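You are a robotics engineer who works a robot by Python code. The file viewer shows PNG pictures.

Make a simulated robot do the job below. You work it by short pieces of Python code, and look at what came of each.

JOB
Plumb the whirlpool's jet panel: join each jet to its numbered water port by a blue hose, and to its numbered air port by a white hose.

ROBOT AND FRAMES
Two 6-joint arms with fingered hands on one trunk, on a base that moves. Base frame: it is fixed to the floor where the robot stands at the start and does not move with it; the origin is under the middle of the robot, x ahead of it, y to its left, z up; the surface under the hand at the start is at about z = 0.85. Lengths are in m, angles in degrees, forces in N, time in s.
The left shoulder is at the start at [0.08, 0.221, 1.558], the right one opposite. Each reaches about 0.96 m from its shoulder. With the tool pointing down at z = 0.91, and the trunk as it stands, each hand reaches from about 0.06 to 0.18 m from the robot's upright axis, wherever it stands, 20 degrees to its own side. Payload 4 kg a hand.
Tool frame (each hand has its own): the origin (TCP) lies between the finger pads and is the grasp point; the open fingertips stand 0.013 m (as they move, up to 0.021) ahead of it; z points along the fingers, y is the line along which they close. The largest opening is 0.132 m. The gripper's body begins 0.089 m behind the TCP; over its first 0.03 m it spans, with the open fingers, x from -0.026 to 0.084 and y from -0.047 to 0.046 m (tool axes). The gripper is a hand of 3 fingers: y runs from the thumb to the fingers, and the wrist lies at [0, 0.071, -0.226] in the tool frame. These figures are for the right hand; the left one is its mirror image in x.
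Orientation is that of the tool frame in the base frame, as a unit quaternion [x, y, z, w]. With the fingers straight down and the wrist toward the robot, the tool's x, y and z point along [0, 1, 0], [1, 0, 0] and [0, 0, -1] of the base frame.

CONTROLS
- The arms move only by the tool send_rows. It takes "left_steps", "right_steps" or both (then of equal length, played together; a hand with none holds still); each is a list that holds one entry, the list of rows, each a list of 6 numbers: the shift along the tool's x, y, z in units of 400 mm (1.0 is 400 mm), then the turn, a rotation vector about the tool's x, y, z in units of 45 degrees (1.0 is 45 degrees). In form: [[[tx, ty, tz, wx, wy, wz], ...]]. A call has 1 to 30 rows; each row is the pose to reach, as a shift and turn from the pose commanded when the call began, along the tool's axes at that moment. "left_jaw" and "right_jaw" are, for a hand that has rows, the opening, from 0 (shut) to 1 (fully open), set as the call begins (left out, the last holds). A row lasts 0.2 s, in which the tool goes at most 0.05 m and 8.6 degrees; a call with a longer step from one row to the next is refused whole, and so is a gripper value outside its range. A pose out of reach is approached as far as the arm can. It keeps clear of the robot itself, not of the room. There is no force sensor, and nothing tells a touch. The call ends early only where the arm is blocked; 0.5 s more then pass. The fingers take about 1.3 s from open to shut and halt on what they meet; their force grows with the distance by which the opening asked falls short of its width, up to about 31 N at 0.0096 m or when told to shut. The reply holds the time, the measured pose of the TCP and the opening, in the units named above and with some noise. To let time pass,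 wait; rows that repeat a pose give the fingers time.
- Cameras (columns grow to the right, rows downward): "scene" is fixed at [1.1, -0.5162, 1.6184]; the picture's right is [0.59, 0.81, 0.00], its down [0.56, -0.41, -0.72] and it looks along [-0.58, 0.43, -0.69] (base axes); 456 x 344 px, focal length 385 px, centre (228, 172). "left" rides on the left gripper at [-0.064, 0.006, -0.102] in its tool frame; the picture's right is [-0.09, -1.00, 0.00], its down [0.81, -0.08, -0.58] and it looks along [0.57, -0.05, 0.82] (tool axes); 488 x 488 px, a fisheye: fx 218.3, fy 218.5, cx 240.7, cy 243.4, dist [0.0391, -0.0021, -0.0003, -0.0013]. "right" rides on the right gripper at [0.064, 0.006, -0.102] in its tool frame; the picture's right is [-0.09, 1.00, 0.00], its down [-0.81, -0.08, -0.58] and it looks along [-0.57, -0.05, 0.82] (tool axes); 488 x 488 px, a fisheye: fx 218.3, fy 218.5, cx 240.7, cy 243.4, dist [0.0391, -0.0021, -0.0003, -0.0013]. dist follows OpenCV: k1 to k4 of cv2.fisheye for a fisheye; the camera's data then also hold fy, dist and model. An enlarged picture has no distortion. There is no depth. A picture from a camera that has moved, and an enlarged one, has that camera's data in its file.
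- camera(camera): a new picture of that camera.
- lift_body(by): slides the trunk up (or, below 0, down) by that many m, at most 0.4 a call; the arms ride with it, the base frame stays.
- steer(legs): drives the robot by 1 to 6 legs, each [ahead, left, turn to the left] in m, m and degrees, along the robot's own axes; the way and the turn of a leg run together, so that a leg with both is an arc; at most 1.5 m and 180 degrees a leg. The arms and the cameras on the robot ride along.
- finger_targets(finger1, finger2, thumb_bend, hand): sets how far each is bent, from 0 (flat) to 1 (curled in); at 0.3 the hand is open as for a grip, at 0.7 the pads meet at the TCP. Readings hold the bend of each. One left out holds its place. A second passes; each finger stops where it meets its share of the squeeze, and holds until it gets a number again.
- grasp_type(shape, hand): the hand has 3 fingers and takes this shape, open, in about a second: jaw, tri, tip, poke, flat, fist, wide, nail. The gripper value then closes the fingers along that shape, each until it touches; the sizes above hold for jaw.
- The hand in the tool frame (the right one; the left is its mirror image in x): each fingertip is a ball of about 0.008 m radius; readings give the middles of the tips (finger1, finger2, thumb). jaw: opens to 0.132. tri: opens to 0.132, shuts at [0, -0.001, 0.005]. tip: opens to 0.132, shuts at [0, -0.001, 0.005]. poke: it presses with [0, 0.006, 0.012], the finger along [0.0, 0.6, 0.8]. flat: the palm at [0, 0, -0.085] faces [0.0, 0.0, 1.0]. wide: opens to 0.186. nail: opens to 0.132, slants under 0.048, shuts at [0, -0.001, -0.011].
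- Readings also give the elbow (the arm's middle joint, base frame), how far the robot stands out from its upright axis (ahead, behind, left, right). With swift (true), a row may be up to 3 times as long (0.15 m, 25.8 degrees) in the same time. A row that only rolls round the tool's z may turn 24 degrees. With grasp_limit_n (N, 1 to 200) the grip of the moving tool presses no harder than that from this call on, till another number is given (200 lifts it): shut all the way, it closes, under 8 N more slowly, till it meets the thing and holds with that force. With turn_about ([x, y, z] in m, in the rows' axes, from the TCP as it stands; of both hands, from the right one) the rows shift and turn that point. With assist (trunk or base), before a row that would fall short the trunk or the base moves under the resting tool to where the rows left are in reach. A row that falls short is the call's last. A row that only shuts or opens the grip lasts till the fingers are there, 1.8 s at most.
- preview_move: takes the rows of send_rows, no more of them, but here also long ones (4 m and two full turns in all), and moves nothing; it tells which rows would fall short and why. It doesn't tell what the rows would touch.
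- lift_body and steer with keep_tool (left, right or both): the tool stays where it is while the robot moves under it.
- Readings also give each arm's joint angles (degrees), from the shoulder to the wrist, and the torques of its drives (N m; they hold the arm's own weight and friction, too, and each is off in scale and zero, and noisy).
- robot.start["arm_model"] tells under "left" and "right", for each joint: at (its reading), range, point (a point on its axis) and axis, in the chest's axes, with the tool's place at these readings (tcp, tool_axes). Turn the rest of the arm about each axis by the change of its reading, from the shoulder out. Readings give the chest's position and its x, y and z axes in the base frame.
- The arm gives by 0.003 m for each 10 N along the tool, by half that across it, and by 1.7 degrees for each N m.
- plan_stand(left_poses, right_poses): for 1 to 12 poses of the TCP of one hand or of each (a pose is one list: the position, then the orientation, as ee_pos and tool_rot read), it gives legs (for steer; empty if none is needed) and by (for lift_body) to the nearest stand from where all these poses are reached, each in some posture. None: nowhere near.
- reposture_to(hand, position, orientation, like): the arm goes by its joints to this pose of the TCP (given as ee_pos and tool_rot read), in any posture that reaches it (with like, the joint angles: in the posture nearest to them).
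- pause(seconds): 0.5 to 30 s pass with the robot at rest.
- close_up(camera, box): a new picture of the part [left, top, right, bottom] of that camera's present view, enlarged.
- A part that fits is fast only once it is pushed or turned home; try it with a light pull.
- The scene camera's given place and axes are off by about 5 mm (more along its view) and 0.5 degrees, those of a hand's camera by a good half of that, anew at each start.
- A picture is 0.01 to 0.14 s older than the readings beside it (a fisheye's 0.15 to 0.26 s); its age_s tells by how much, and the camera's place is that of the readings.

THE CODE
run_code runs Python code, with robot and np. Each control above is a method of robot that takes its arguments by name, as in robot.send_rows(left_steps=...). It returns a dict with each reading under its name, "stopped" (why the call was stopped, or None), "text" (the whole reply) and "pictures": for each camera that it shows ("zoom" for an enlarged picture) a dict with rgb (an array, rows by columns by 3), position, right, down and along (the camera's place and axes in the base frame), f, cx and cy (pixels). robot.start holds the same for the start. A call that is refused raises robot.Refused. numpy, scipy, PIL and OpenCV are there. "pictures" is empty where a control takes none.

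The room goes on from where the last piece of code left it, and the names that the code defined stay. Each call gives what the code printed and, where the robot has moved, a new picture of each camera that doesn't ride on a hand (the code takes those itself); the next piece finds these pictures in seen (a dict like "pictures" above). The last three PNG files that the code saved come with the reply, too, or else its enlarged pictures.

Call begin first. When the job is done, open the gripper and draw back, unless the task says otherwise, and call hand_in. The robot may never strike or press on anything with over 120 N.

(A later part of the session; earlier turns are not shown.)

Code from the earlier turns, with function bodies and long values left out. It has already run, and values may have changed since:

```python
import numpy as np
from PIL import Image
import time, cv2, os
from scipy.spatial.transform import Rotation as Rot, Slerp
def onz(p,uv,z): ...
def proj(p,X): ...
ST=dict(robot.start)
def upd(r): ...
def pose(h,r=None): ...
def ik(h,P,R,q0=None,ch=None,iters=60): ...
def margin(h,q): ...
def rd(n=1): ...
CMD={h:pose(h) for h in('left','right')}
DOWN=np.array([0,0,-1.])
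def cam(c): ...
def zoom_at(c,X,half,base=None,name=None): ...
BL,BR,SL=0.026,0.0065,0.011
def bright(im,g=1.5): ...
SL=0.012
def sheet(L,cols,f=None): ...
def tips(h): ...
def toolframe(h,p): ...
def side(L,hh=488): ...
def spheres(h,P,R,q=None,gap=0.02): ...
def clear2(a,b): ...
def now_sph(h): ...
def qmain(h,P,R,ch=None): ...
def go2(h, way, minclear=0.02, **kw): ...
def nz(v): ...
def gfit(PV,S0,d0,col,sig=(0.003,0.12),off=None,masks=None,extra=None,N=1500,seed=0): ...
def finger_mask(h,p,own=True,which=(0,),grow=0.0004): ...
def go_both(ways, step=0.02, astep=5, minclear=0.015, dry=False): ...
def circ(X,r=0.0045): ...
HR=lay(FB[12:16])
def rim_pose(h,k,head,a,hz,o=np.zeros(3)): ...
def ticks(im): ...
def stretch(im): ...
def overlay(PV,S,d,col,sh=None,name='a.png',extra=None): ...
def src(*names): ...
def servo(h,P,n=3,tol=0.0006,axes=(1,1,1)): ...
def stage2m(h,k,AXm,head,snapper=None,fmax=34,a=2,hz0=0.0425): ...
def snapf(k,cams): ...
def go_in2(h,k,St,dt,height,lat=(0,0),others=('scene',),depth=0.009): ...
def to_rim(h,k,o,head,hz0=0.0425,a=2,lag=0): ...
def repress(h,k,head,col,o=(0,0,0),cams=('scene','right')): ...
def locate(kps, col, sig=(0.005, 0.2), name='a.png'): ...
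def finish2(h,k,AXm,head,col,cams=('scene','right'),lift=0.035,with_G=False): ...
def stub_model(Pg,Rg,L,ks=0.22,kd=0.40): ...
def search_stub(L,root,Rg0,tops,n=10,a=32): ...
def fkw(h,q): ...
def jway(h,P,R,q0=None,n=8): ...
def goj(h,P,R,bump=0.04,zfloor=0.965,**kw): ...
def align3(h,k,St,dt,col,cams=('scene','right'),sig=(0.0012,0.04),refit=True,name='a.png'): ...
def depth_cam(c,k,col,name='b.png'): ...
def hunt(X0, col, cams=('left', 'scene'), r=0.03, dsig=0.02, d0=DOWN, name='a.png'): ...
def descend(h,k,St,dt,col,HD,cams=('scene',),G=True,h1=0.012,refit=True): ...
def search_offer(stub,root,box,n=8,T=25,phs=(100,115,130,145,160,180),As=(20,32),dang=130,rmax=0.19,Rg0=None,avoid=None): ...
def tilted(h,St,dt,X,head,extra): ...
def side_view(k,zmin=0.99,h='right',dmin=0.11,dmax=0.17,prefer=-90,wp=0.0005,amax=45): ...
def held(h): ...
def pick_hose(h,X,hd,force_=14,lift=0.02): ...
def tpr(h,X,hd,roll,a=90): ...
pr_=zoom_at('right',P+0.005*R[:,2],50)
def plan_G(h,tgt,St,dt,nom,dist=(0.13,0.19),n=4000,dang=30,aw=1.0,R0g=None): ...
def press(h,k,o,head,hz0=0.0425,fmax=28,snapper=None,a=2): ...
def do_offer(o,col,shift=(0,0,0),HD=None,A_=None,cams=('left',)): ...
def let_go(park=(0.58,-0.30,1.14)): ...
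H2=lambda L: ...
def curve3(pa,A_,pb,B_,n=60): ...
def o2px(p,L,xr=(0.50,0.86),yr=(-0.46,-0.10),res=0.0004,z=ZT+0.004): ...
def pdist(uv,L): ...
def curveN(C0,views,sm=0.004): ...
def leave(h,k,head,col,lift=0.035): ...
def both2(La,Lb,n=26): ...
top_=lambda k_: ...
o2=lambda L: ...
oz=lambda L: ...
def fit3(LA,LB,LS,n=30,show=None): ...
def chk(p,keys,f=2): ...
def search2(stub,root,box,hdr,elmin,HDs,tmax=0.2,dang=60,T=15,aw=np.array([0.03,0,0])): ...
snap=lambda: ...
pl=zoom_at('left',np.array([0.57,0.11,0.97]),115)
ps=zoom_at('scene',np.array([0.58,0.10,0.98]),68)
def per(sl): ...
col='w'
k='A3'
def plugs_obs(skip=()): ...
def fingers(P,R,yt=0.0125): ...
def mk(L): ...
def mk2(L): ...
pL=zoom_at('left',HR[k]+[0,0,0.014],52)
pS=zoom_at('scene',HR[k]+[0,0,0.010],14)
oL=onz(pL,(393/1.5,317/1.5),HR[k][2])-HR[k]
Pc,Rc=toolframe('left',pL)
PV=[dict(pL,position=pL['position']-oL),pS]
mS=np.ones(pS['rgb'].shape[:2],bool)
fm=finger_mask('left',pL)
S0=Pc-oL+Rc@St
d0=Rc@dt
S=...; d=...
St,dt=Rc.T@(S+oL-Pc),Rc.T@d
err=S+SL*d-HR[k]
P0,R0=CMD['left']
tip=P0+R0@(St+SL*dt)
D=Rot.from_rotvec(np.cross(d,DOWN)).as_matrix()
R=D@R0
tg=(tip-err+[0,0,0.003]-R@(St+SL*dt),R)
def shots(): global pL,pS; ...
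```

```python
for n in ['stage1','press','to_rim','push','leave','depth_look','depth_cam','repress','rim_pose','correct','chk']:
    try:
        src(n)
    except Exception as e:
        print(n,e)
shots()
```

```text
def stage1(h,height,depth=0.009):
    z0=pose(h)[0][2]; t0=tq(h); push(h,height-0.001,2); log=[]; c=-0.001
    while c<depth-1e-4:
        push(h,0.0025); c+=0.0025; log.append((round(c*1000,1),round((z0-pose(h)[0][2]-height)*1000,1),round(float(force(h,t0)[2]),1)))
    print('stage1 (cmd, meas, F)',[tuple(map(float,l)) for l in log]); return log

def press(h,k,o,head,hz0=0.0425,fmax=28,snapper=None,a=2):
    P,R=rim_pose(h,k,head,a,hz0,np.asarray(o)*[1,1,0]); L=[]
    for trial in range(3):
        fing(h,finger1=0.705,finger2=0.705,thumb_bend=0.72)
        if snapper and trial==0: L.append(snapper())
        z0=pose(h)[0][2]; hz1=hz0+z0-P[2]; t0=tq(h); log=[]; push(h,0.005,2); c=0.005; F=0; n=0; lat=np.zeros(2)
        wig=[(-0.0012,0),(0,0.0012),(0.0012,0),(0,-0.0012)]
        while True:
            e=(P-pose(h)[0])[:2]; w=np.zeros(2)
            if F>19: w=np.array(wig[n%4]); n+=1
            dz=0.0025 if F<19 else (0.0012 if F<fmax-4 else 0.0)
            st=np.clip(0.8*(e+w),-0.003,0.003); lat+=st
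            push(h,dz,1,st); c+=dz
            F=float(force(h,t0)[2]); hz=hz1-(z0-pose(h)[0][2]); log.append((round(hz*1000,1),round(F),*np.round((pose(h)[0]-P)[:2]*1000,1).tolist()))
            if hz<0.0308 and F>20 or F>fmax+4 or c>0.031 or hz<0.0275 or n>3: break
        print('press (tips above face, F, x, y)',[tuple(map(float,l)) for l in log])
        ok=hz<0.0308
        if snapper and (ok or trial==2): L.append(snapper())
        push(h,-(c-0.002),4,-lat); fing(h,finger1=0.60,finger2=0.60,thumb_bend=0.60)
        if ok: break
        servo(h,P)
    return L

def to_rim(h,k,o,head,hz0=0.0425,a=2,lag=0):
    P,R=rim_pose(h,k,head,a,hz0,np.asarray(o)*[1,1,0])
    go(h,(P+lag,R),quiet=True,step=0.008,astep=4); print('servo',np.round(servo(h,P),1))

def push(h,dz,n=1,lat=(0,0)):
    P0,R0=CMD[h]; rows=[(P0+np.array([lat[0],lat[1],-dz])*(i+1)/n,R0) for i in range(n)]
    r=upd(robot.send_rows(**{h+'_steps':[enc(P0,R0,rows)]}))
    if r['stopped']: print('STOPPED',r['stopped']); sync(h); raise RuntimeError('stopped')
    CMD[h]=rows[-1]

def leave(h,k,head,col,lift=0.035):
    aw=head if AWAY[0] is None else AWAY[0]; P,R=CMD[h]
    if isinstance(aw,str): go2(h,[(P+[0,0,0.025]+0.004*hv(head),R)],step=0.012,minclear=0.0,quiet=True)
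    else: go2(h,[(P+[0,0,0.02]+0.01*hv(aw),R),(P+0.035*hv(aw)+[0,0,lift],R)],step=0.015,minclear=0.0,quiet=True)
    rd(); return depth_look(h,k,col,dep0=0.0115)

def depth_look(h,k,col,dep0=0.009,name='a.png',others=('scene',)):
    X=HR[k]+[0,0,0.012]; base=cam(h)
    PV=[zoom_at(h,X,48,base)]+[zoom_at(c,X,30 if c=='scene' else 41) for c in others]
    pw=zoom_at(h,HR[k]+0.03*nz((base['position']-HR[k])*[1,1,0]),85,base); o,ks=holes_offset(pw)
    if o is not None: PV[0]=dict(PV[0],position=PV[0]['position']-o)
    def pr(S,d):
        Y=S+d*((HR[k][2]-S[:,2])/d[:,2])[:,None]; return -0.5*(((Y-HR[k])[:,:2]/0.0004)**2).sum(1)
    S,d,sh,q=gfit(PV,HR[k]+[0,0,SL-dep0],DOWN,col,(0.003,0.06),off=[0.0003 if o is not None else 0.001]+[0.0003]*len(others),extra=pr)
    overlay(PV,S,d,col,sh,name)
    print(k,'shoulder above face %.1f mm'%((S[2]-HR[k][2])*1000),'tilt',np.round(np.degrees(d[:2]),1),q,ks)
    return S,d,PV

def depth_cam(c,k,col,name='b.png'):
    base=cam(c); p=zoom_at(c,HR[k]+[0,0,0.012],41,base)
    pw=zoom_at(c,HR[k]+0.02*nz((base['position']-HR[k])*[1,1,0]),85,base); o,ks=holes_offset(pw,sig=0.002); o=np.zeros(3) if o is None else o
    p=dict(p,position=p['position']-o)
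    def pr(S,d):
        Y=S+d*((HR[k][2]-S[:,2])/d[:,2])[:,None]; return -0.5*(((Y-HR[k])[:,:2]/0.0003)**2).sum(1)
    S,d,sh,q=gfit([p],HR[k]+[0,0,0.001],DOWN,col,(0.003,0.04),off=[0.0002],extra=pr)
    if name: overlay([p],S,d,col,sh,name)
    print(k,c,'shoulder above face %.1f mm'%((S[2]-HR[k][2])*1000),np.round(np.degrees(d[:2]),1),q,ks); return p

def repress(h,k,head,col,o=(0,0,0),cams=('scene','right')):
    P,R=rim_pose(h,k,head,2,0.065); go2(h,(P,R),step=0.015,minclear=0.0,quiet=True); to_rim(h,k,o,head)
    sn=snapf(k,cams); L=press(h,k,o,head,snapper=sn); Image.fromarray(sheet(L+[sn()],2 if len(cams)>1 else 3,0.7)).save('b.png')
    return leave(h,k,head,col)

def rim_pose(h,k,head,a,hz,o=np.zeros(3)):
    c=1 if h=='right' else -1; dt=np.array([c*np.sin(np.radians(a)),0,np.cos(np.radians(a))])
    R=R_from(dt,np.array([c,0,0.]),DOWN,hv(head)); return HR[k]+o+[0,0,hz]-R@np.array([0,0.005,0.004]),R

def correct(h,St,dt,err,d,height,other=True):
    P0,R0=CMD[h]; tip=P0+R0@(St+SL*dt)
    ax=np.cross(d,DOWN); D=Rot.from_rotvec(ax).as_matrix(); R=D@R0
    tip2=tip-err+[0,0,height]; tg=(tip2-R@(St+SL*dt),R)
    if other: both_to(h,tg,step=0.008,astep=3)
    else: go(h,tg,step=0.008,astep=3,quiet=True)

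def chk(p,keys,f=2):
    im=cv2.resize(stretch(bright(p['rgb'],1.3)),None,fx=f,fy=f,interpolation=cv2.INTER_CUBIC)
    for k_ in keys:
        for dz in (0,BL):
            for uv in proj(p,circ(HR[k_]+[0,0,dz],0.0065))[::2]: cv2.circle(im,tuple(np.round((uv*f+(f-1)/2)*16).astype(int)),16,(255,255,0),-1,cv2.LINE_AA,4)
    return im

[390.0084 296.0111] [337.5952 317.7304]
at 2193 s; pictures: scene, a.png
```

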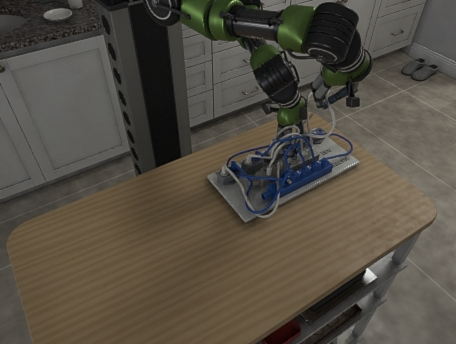

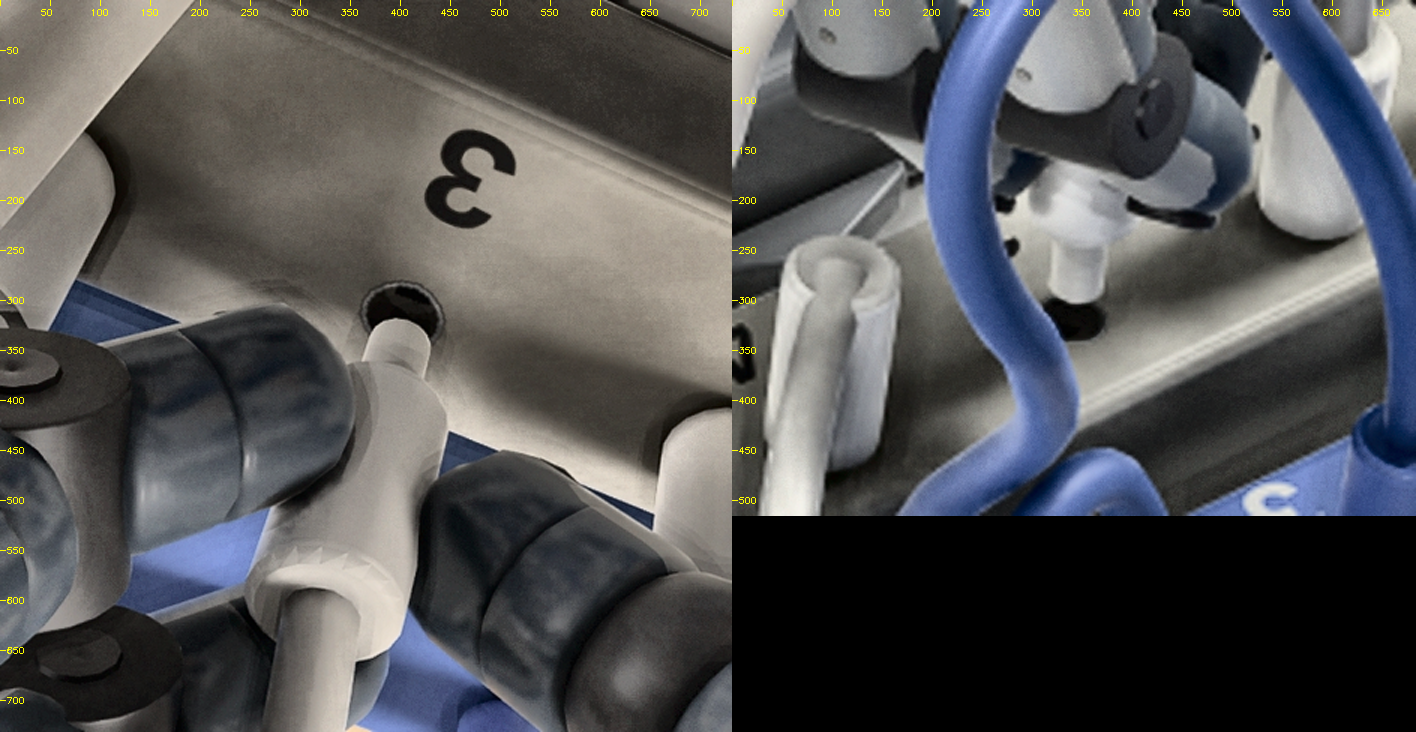

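```python
oL=onz(pL,(402/1.5,316/1.5),HR[k][2])-HR[k]; Pc,Rc=toolframe('left',pL); PV=[dict(pL,position=pL['position']-oL),pS]
S0_,d0_=Pc-oL+Rc@St,Rc@dt
print('oL',oL*1000,'kin',(S0_+SL*d0_-HR[k])*1000,np.degrees(d0_[:2]))
S,d,sh,q=gfit(PV,S0_,d0_,col,(0.002,0.08),off=[0.0003,0.0003],masks=[finger_mask('left',pL),mS])
print((S+SL*d-HR[k])*1000,np.degrees(d[:2]),q)
overlay(PV,S,d,col,sh,'a.png')
```

```text
oL [1.7534 1.8113 0.    ] kin [-0.1259  0.2747  2.9257] [ 0.9914 -0.3231]
[-0.1336  0.4996  3.8763] [2.6258 0.8905] [0.58 0.42]
at 2193 s; pictures: a.png
```

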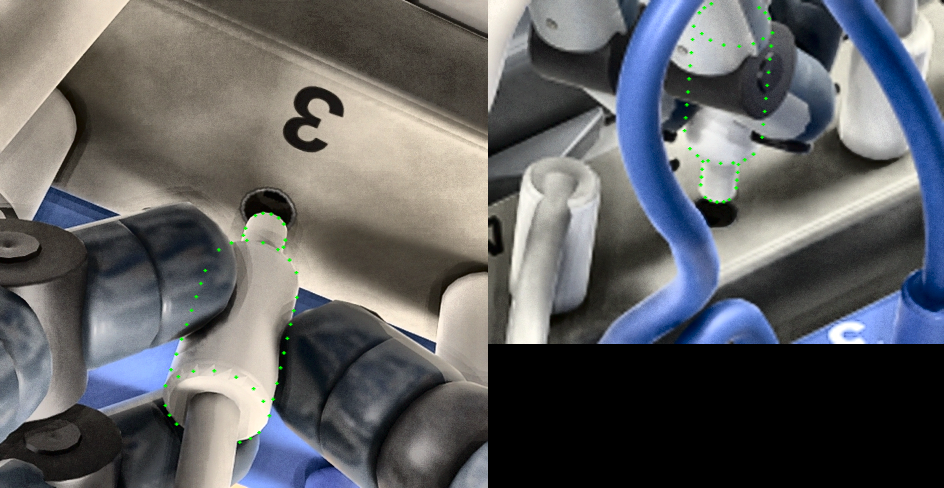

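```python
AXm=go_in2('left',k,St,dt,0.0036,lat=(0.0,-0.0004))
```

```text
stage1 (cmd, meas, F) [(1.5, 0.8, 1.3), (4.0, 3.0, 3.0), (6.5, 5.4, 5.3), (9.0, 6.5, 6.6)]
axis (measured) [ 2.8 -0.5 -0.5]
at 2198 s; pictures: scene, b.png
```

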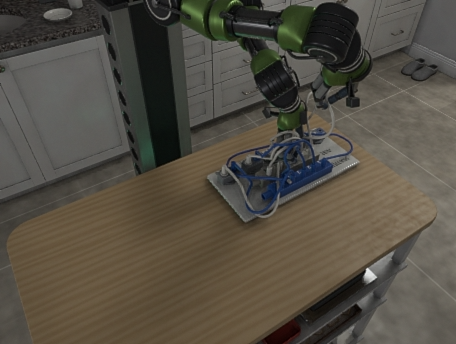

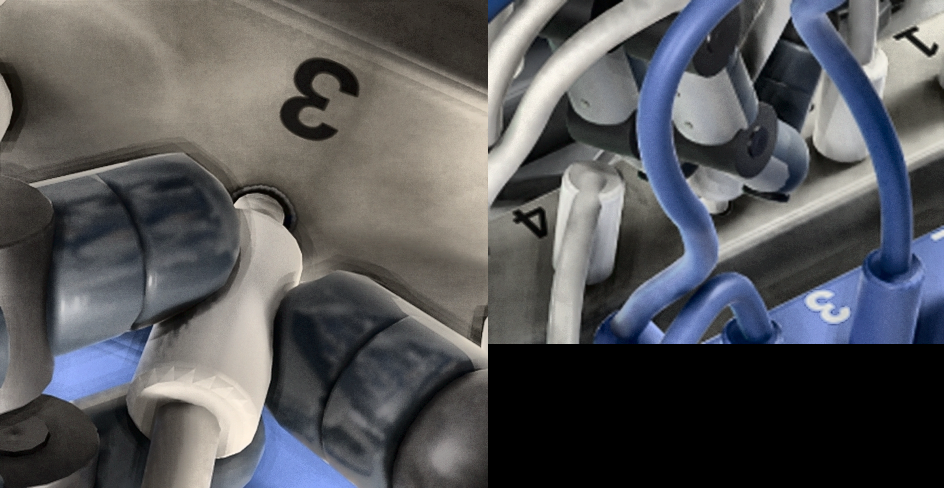

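```python
print(St,dt); print(tips('left')); P,R=pose('left'); print(P,CMD['left'][0]); print((P+R@St-HR[k])*1000)
shots()
oL=np.array([0.00175,0.0018,0]); Pc,Rc=toolframe('left',pL); PV=[dict(pL,position=pL['position']-oL),pS]
S0_,d0_=Pc-oL+Rc@St,Rc@dt
print('kin',(S0_-HR[k])*1000,np.degrees(d0_[:2]))
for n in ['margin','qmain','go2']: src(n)
```

```text
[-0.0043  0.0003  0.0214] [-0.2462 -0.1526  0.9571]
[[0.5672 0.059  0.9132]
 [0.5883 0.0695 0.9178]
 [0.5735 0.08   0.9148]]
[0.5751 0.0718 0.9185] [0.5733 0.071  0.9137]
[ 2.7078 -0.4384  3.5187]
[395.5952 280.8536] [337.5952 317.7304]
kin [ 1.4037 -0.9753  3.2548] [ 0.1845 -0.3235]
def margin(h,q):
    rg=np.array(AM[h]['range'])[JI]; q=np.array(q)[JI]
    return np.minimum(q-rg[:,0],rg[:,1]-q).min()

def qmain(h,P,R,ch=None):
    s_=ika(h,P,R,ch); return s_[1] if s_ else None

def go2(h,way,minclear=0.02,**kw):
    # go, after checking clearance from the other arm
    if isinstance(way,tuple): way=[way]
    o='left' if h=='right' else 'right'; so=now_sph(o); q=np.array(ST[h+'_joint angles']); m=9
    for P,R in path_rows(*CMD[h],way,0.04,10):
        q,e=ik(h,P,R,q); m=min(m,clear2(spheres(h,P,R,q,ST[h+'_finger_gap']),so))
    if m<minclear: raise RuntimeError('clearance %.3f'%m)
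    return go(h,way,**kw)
at 2199 s; pictures: scene, a.png
```

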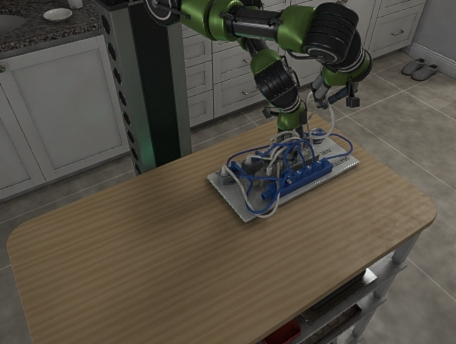

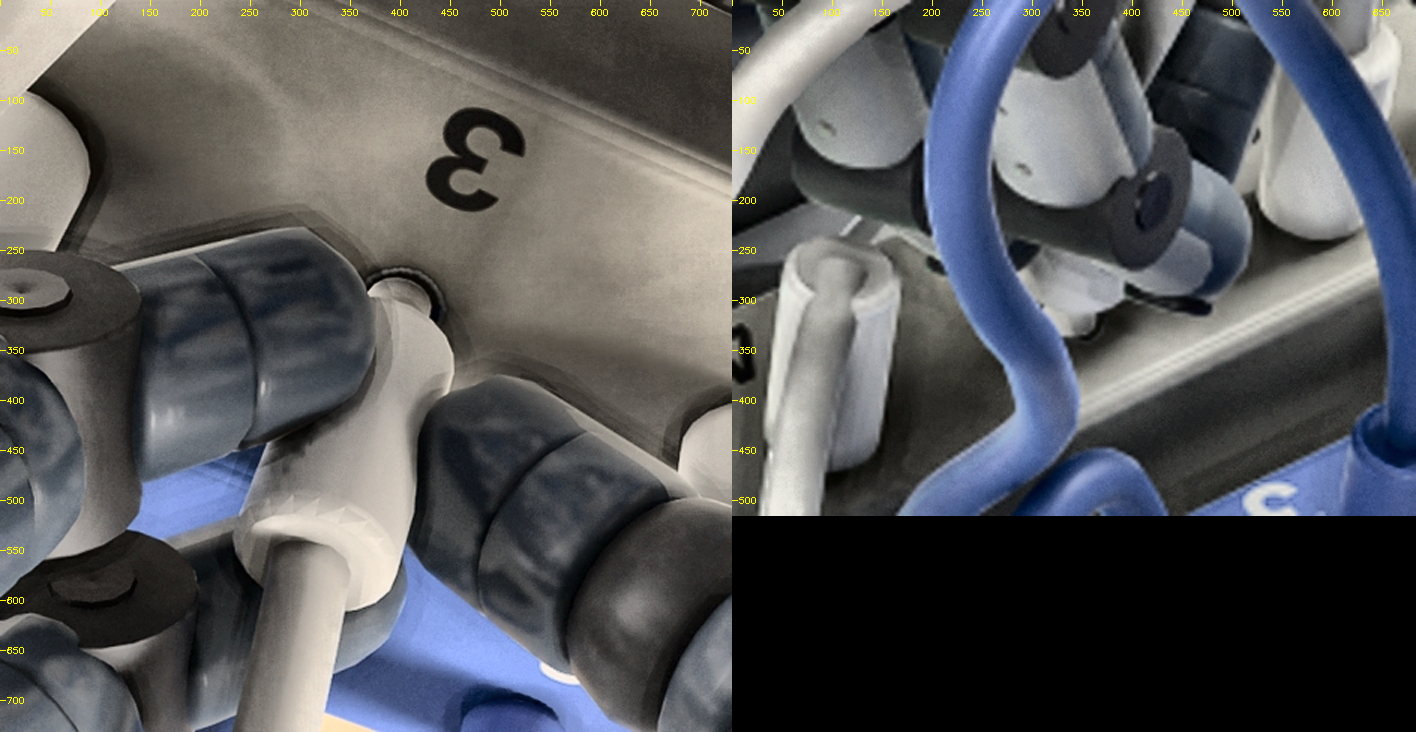

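```python
for hd in (175,180,185,190,194):
    P,R=rim_pose('left',k,hd,2,0.0425); q=qmain('left',P,R)
    if q is None: print(hd,None); continue
    P2,R2=rim_pose('left',k,hd,2,0.022); q2=qmain('left',P2,R2)
    print(hd,round(margin('left',q),1),round(margin('left',q2),1) if q2 is not None else None,round(clear2(spheres('left',P,R,q,0.016),now_sph('right')),3))
print(ST['left_joint angles'],margin('left',ST['left_joint angles']))
```

```text
175 16.7 19.8 -0.001
180 14.2 17.4 -0.006
185 11.8 15.1 -0.011
190 9.6 13.1 -0.016
194 7.9 11.5 -0.02
[-23.8, 16.7, 0.0, 70.6, -32.6, -95.7, -49.5] 19.299999999999997
at 2199 s; pictures: none, as the robot has not moved
```

```python
HD=185
AXu=HR[k]+np.array([0.0024,0.0008,0])
S,d,PV=finish2('left',k,AXu,HD,'w',cams=('scene',),with_G=True)
```

```text
G aside 0.07
Traceback (most recent call last):
  File "code429", line 3, in <module>
    S,d,PV=finish2('left',k,AXu,HD,'w',cams=('scene',),with_G=True)
           ~~~~~~~^^^^^^^^^^^^^^^^^^^^^^^^^^^^^^^^^^^^^^^^^^^^^^^^^
  File "code169", line 13, in finish2
    print('G aside',s); go_both([{h:(P+lag,R),og:(Pg+s*aw-[0,0,0.012+s/3],Rg)}],step=0.008,astep=4,minclear=0.005)
                        ~~~~~~~^^^^^^^^^^^^^^^^^^^^^^^^^^^^^^^^^^^^^^^^^^^^^^^^^^^^^^^^^^^^^^^^^^^^^^^^^^^^^^^^^^^
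  File "code69", line 17, in go_both
    if e>2e-3: raise RuntimeError('%s row %d out of reach %s'%(h,i,np.round(q[h])))
               ^^^^^^^^^^^^^^^^^^^^^^^^^^^^^^^^^^^^^^^^^^^^^^^^^^^^^^^^^^^^^^^^^^^^
RuntimeError: right row 4 out of reach [-17.  66.   0.  12.  48. -71. 128.]
at 2202 s; pictures: scene
```

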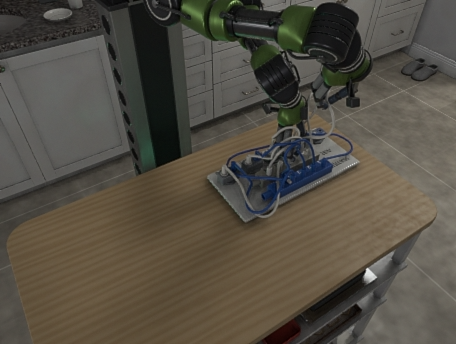

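```python
rd(); print(CMD['right'][0],ST['right_joint angles'],ST['right_finger_gap'])
Pg,Rg=CMD['right']; top=HR[k]+[0,0,0.028]; print(np.linalg.norm(Pg-top))
res=[]
for hd in (175,180,185):
    P,R=rim_pose('left',k,hd,2,0.0425); q=qmain('left',P,R)
    sl=[spheres('left',P+[0,0,z],R,q,0.016) for z in(-0.012,0.01,0.03)]
    for dx in (0,0.015,0.03,0.045):
      for dy in (0,-0.02,-0.04,-0.06):
        for dz in (0,-0.02,-0.04):
            Pn=Pg+[dx,dy,dz]
            if np.linalg.norm(Pn-top)>np.linalg.norm(Pg-top)+0.002: continue
            qg,e=ik('right',Pn,Rg,np.array(ST['right_joint angles']))
            if e>1e-3: continue
            c=min(clear2(x,spheres('right',Pn,Rg,qg,0)) for x in sl)
            res.append((round(c,3),hd,dx,dy,dz,round(margin('right',qg))))
for r in sorted(res,reverse=True)[:15]: print(r)
Image.fromarray(side([stretch(bright(zoom_at('left',HR[k]+[0,0,0.014],60)['rgb'],1.3)),stretch(bright(zoom_at('scene',HR[k]+[0,0,0.1],80)['rgb'],1.3)),stretch(bright(cam('right')['rgb'],1.3))])).save('a.png')
```

```text
[0.6404 0.0792 1.1339] [-17.4, 47.7, 0.0, 50.9, 44.8, -85.1, 144.0] 0.0
0.22267283049264533
(np.float64(0.035), 175, 0.045, -0.04, -0.02, 10)
(np.float64(0.029), 180, 0.045, -0.04, -0.02, 10)
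(np.float64(0.025), 175, 0.03, 0, -0.02, 21)
(np.float64(0.025), 175, 0.03, -0.06, -0.04, 30)
(np.float64(0.023), 185, 0.045, -0.04, -0.02, 10)
(np.float64(0.023), 175, 0.03, -0.02, -0.04, 18)
(np.float64(0.022), 175, 0.03, -0.04, -0.04, 25)
(np.float64(0.021), 175, 0.03, -0.02, -0.02, 28)
(np.float64(0.02), 180, 0.03, 0, -0.02, 21)
(np.float64(0.02), 175, 0.03, -0.04, -0.02, 32)
(np.float64(0.02), 175, 0.03, -0.06, -0.02, 31)
(np.float64(0.019), 180, 0.03, -0.06, -0.04, 30)
(np.float64(0.017), 180, 0.03, -0.02, -0.04, 18)
(np.float64(0.016), 180, 0.03, -0.04, -0.04, 25)
(np.float64(0.015), 185, 0.03, 0, -0.02, 21)
at 2202 s; pictures: scene, a.png
```

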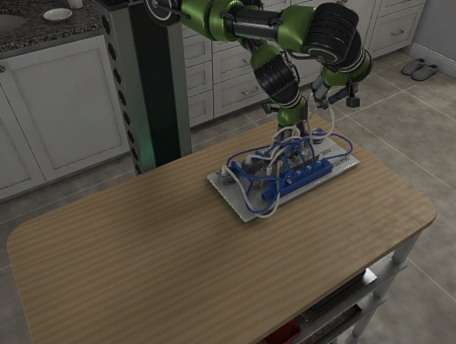

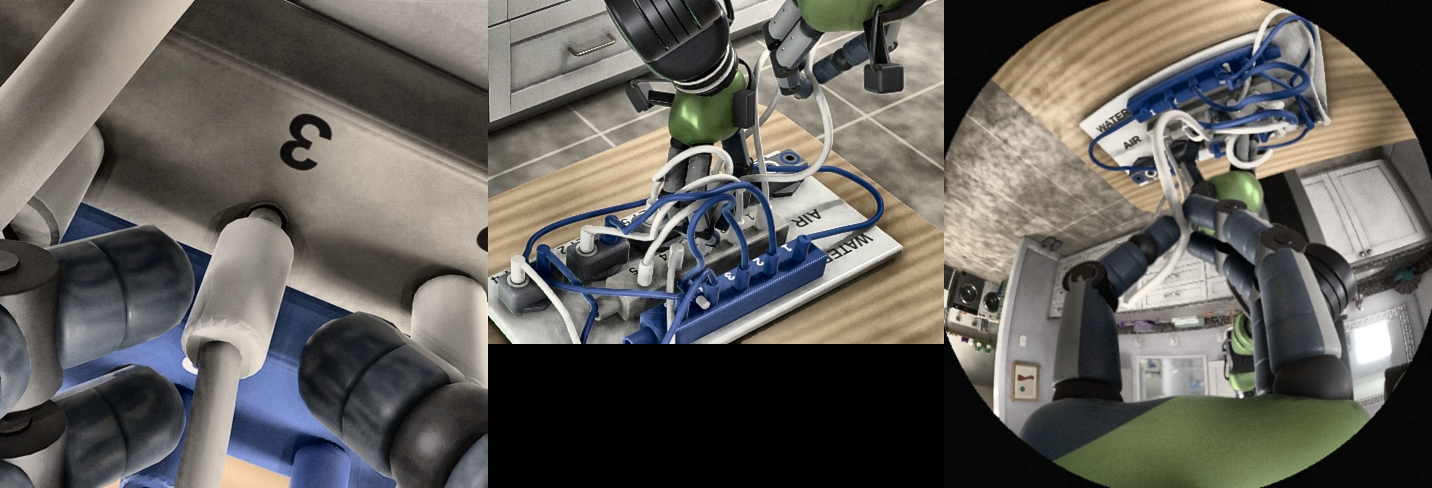

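```python
HD=180; o=np.array([0.0012,0.0004,0]); h='left'
sn=snapf(k,('scene',))
Pg,Rg=CMD['right']; go2('right',[(Pg+[0.03,0,-0.02],Rg)],step=0.008,minclear=0.0,quiet=True)
P,R=CMD[h]; lag=(P-pose(h)[0])*[0.7,0.7,0]
to_rim(h,k,o,HD,lag=lag)
shots()
```

```text
servo [ 0.2 -0.1 -2.7]
[372.9561 329.6687] [337.5952 317.7304]
at 2209 s; pictures: scene, a.png
```

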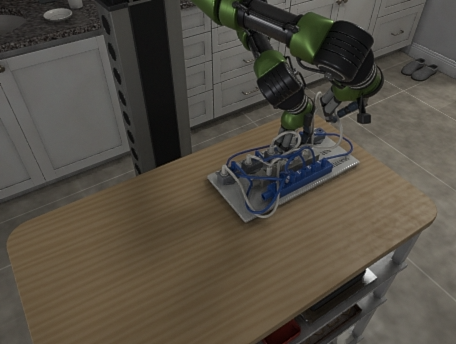

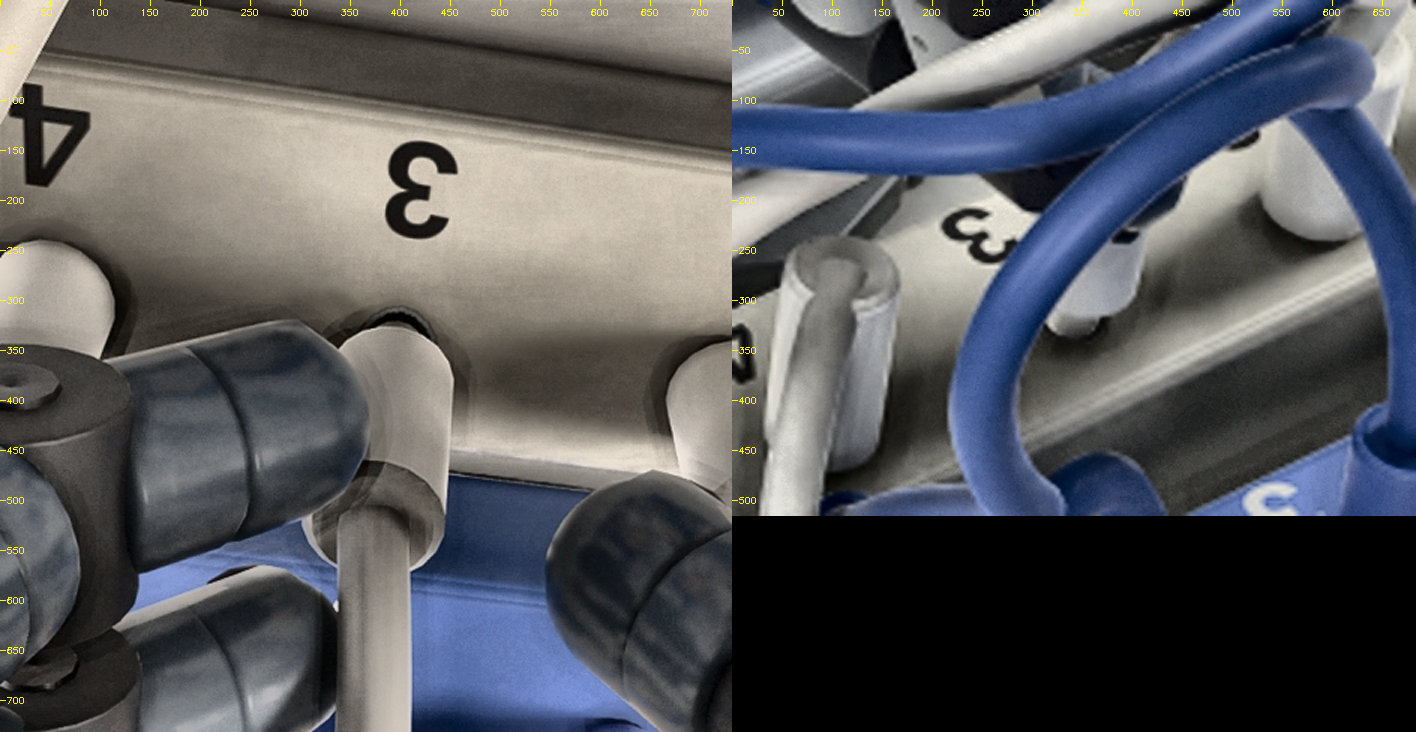

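```python
oL=onz(pL,(392/1.5,352/1.5),HR[k][2])-HR[k]; print(oL*1000)
Pc,Rc=toolframe('left',pL); PV=[dict(pL,position=pL['position']-oL),pS]
def pr(S,d):
    Y=S+d*((HR[k][2]-S[:,2])/d[:,2])[:,None]; return -0.5*(((Y-HR[k])[:,:2]/0.0007)**2).sum(1)
d0_=nz(np.array([-0.2,-0.05,-1]))
S,d,sh,q=gfit(PV,HR[k]-0.005*d0_,d0_,col,(0.002,0.15),off=[0.0005,0.0003],masks=[finger_mask('left',pL),None],extra=pr)
print((S-HR[k])*1000,np.degrees(d[:2]),q)
overlay(PV,S,d,col,sh,'a.png'); print((tips('left')-HR[k])*1000)
```

```text
[2.3658 2.1895 0.    ]
[0.364  0.0077 6.1362] [-3.0873  2.0974] [0.54 0.24]
[[-10.7811 -10.5628  37.977 ]
 [ 13.3839 -11.1108  39.2392]
 [  1.3252  22.7563  40.4408]]
at 2209 s; pictures: a.png
```

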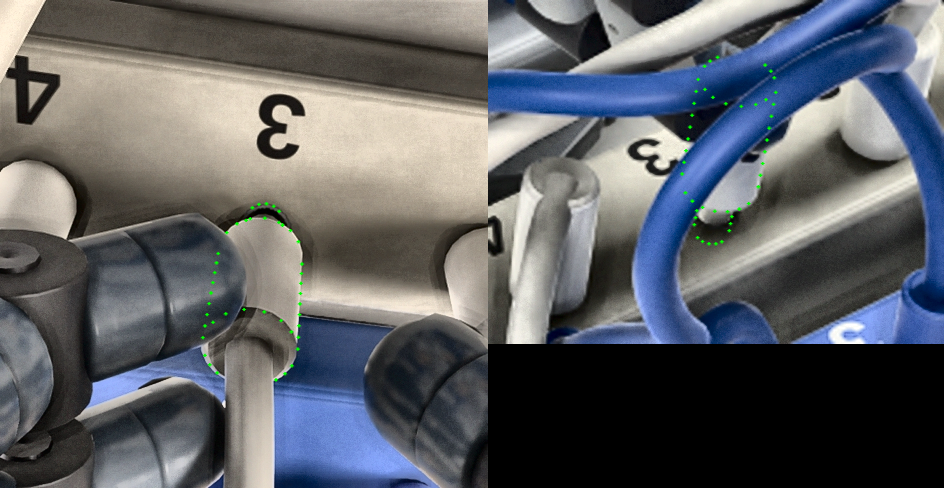

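```python
o=np.array([0.0025,0.0006,0])
P,R=rim_pose(h,k,HD,2,0.047,o); print(np.round(servo(h,P),1))
L=press(h,k,o,HD,hz0=0.047,snapper=sn); Image.fromarray(sheet(L+[sn()],3,0.7)).save('b.png')
```

```text
[-1.4  0.  -0.9]
press (tips above face, F, x, y) [(43.3, 8.0, 1.1, -0.1), (42.3, 10.0, -0.1, -0.5), (40.9, 13.0, 0.8, -1.3), (38.5, 15.0, -0.5, 0.5), (38.3, 20.0, 0.0, -0.9), (37.9, 20.0, -0.1, -0.5), (37.8, 24.0, -0.4, 1.4), (37.1, 23.0, 0.9, 1.1), (36.7, 26.0, 0.9, 0.9)]
press (tips above face, F, x, y) [(42.8, 7.0, -0.2, 1.6), (41.9, 11.0, 0.8, -0.5), (41.3, 13.0, 0.2, -0.1), (40.5, 16.0, 1.2, 0.9), (39.0, 19.0, 0.7, -1.9), (37.8, 19.0, -0.5, 0.2), (37.0, 21.0, 0.0, -0.6), (33.3, 17.0, -0.8, 3.0), (30.3, 21.0, -0.3, 1.4)]
at 2234 s; pictures: scene, b.png
```

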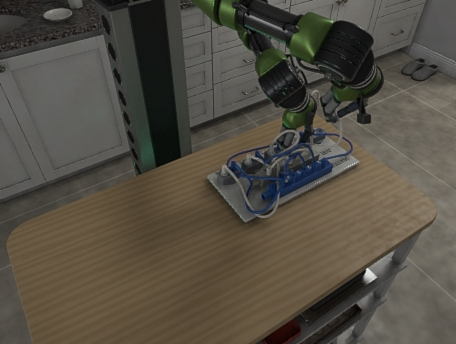

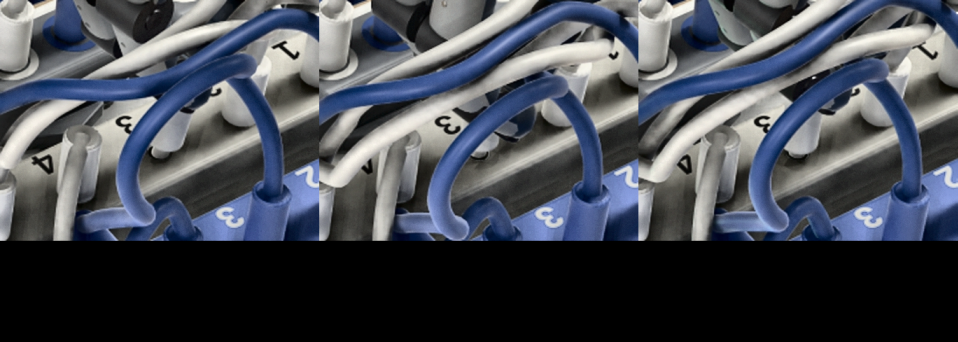

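```python
shots()
print((tips('left')-HR[k])*1000)
```

```text
[376.7325 339.1733] [337.5952 317.7304]
[[-7.6387 -7.9486 45.7186]
 [15.3425 -9.833  46.323 ]
 [ 3.6564 25.2553 47.6443]]
at 2235 s; pictures: scene, a.png
```

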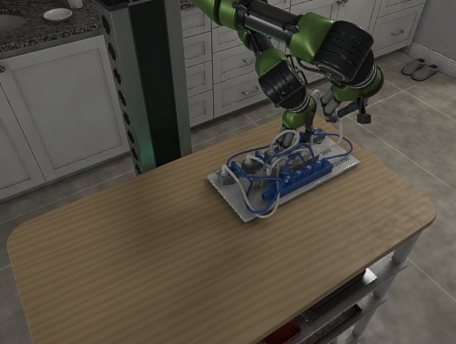

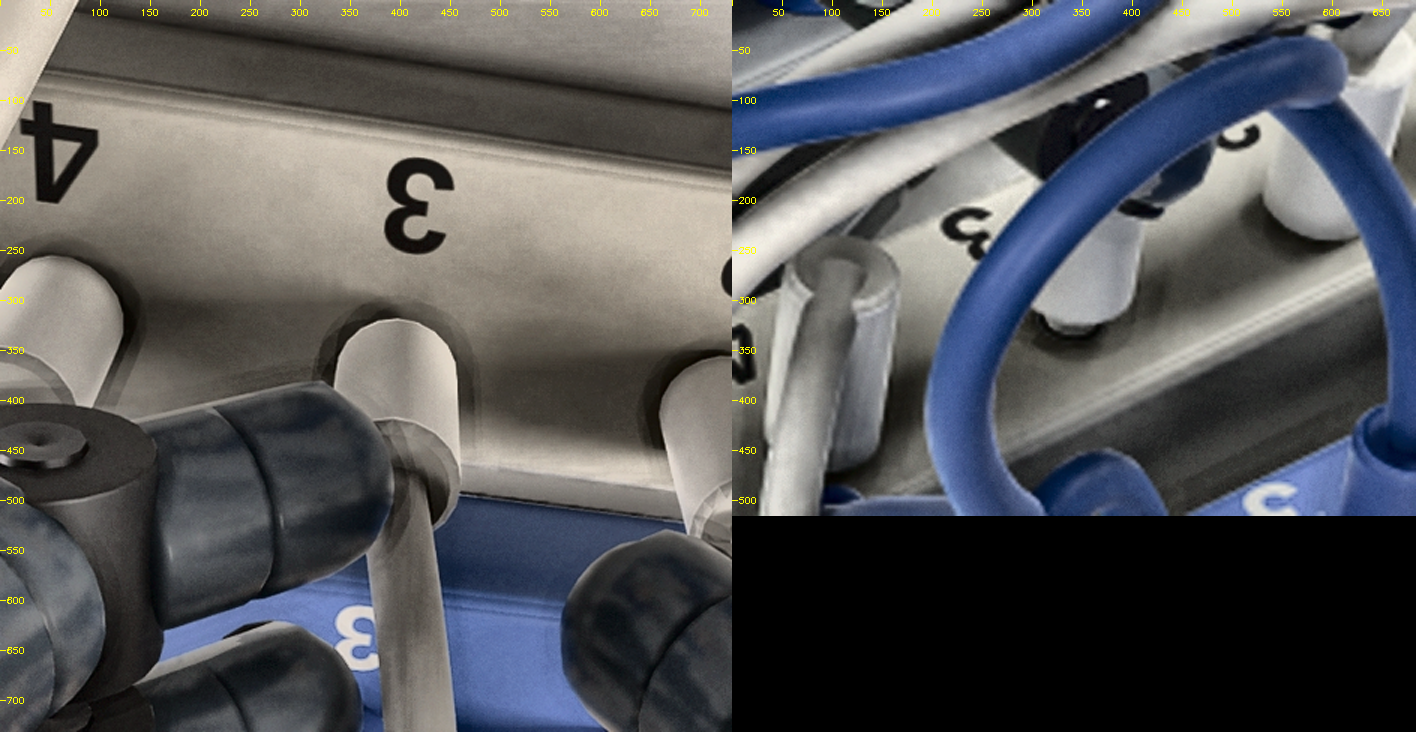

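```python
PV=[dict(pL,position=pL['position']-oL),pS]
d0_=nz(np.array([-0.05,-0.02,-1]))
S,d,sh,q=gfit(PV,HR[k]-0.004*d0_,d0_,col,(0.002,0.1),off=[0.0008,0.0003],masks=[finger_mask('left',pL),None],extra=pr)
print((S-HR[k])*1000,np.degrees(d[:2]),q,np.array(sh)*1000)
Pc,Rc=toolframe('left',pL)
Pm,Rm=pose('left'); print((Pc-Pm)*1000)
def ex(im,p,i):
    for t in tips('left'):
        uv=proj(p,t-oL if i==0 else t-oL); r=p['f']*0.008/np.linalg.norm(t-p['position'])
        cv2.circle(im,tuple(np.round(uv).astype(int)),int(r),(255,255,0),1,cv2.LINE_AA)
overlay(PV,S,d,col,sh,'a.png',ex)
print('top in kin frame',(S-BL*d+oL+sh[0]-HR[k])*1000)
```

```text
[-0.034   0.1253  4.6833] [-4.0502  3.506 ] [0.42 0.3 ] [[-0.6309  0.3835 -0.4665]
 [ 0.0161  0.0869  0.0387]]
[ 1.5389  2.2312 -0.3872]
top in kin frame [ 3.5388  1.1074 30.1029]
at 2235 s; pictures: a.png
```

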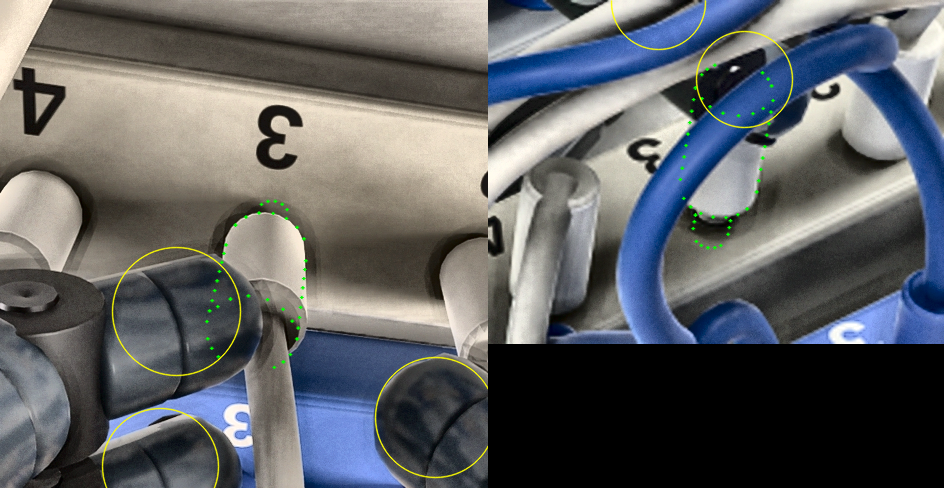

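```python
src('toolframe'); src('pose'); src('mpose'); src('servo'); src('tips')
D=[]
for i in range(4):
    rd(); p=cam('left'); Pc,Rc=toolframe('left',p); D.append(np.r_[(Pc-HR[k])*1000,(pose('left')[0]-HR[k])*1000])
print(np.round(D,1))
pL=zoom_at('left',HR[k]+[0,0,0.02],60); Pc,Rc=toolframe('left',pL)
im=cv2.resize(stretch(bright(pL['rgb'],1.3)),None,fx=2,fy=2,interpolation=cv2.INTER_CUBIC)
X=Pc+Rc@np.array([0,0.005,0.004]); print((X-HR[k])*1000)
for z in (0.0,0.0045,0.0305):
    for uv in proj(pL,circ(np.r_[X[:2],HR[k][2]+z],0.0065))[::2]: cv2.circle(im,tuple(np.round(uv*2+0.5).astype(int)),2,(255,255,0) if z else (255,0,0),-1)
Image.fromarray(ticks(im)).save('a.png')
```

```text
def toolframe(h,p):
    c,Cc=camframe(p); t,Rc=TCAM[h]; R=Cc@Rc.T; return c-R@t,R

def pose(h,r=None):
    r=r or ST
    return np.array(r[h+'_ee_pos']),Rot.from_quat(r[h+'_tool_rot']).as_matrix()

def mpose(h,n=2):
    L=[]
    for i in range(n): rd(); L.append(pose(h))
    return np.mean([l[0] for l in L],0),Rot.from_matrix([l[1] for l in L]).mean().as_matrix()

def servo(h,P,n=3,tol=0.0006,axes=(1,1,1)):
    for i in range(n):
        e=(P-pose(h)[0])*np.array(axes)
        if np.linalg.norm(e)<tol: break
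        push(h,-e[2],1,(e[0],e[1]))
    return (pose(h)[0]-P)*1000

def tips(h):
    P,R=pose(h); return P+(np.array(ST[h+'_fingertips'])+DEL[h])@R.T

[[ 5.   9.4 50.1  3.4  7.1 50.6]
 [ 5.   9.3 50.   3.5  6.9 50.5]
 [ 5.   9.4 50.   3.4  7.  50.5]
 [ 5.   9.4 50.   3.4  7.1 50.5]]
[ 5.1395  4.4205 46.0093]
at 2237 s; pictures: scene, a.png
```

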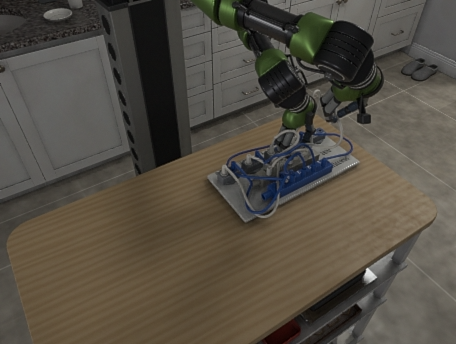

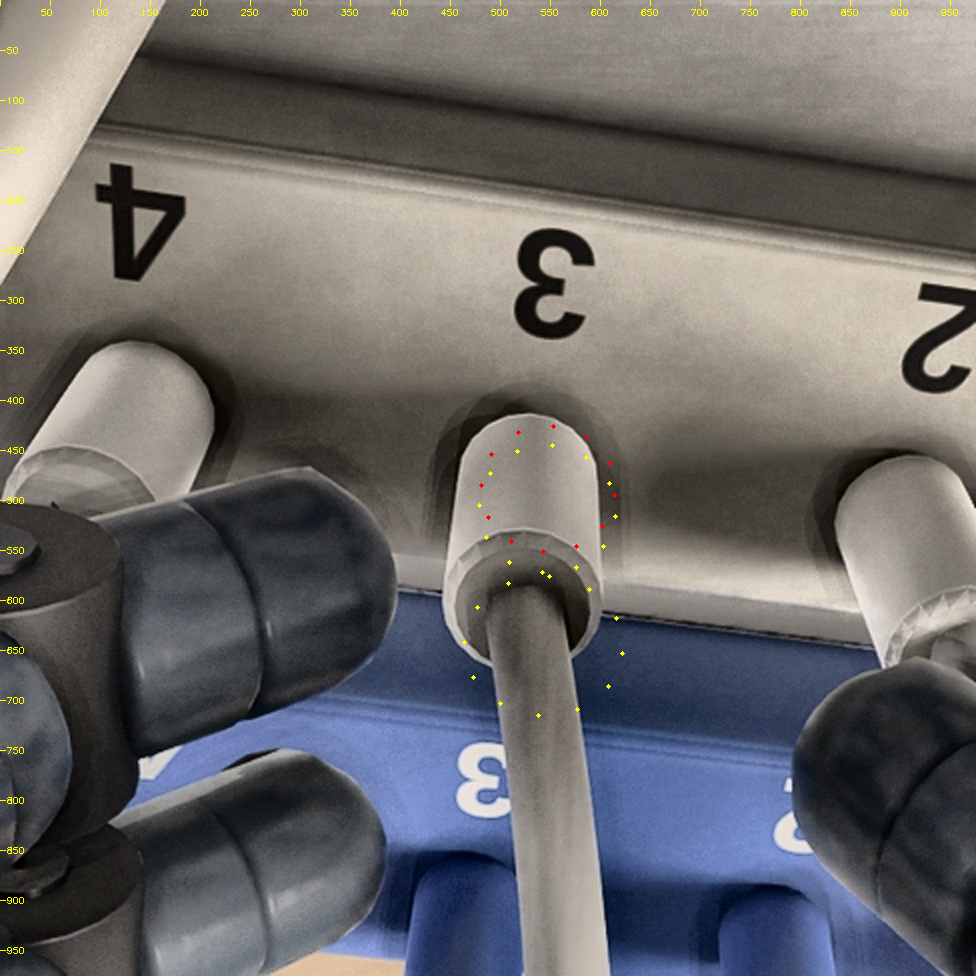

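```python
o=np.array([0.0005,0.0002,0])
P,R=rim_pose(h,k,HD,2,0.045,o); print(np.round(servo(h,P),1))
L=press(h,k,o,HD,hz0=0.045,fmax=32,snapper=sn); Image.fromarray(sheet(L+[sn()],3,0.7)).save('b.png')
robot.pause(seconds=0.6); shots()
```

```text
[-0.9 -1.2 -1.6]
press (tips above face, F, x, y) [(38.8, 7.0, -0.2, -0.4), (36.6, 9.0, 0.4, 0.2), (35.9, 11.0, 0.5, 0.2), (35.0, 15.0, 0.0, -1.2), (32.0, 13.0, 1.5, -0.1), (29.7, 15.0, 1.3, 0.2), (29.9, 20.0, 0.3, -0.3)]
[369.0157 323.7748] [337.5952 317.7304]
at 2251 s; pictures: scene, b.png, a.png
```

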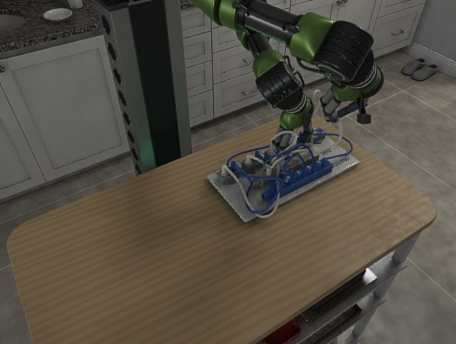

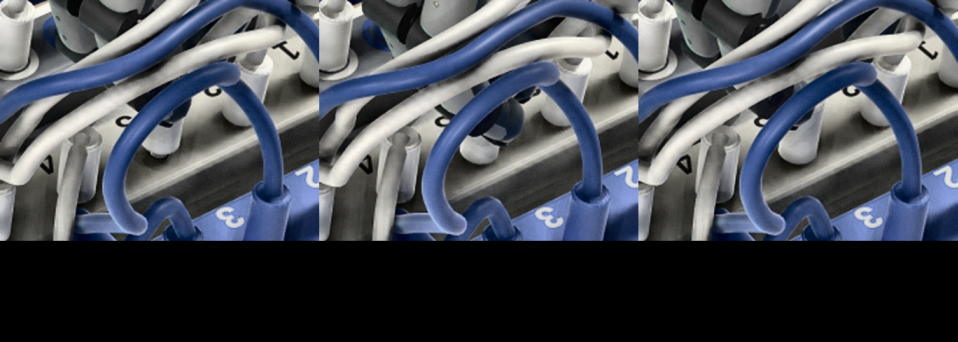

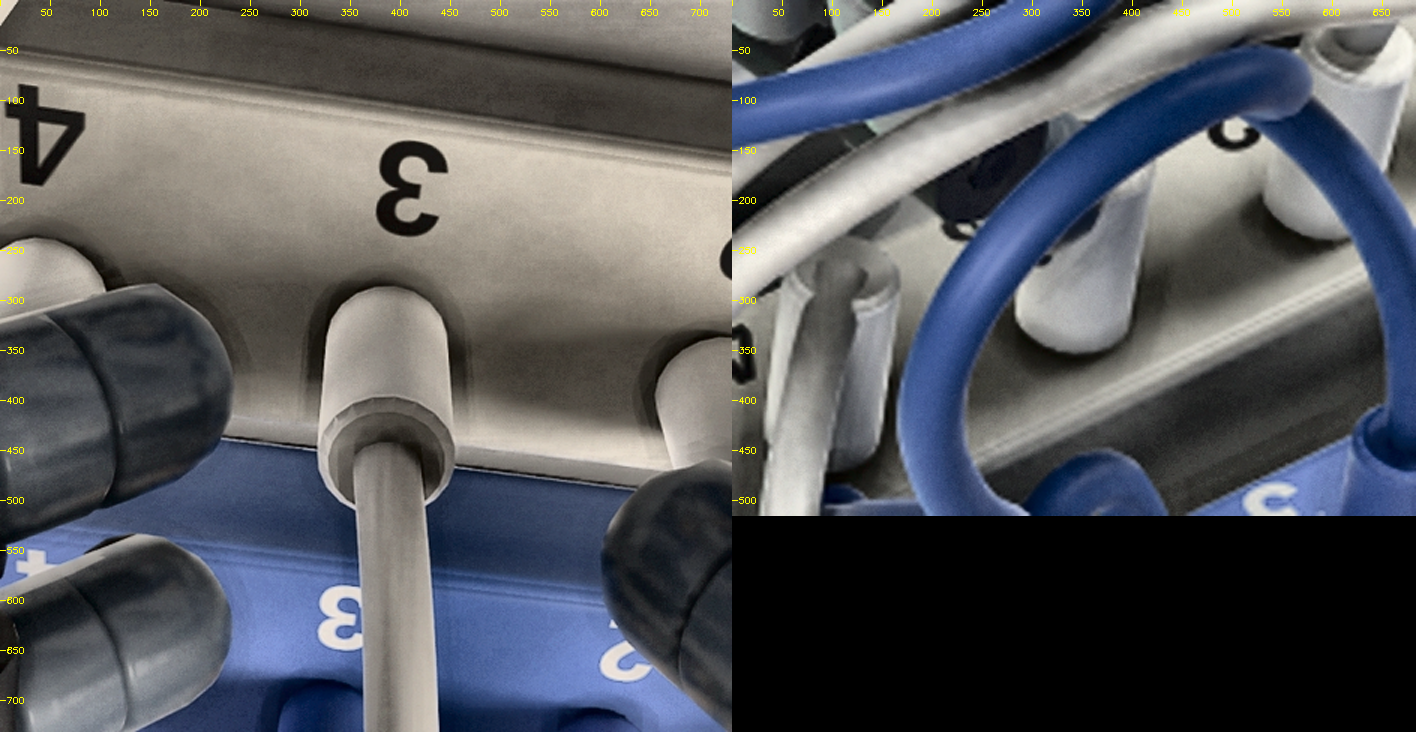

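```python
def look3(X=(0.57,0.07,1.0),sz=55,name='a.png'):
    rd(); global ps,pl,pr_
    ps=zoom_at('scene',np.array(X),sz); pl=cam('left'); pr_=cam('right')
    Image.fromarray(ticks(cv2.resize(stretch(bright(ps['rgb'],1.3)),None,fx=2,fy=2,interpolation=cv2.INTER_CUBIC))).save(name)
    Image.fromarray(np.hstack([cv2.resize(stretch(bright(p['rgb'],1.3)),None,fx=1.6,fy=1.6,interpolation=cv2.INTER_CUBIC) for p in (pl,pr_)])).save('b.png')
look3()
print(tips('left'),CMD['left'][0])
```

```text
[[0.5599 0.049  0.9337]
 [0.5844 0.0485 0.9351]
 [0.5726 0.0963 0.9356]] [0.5729 0.072  0.9368]
at 2252 s; pictures: scene, a.png, b.png
```

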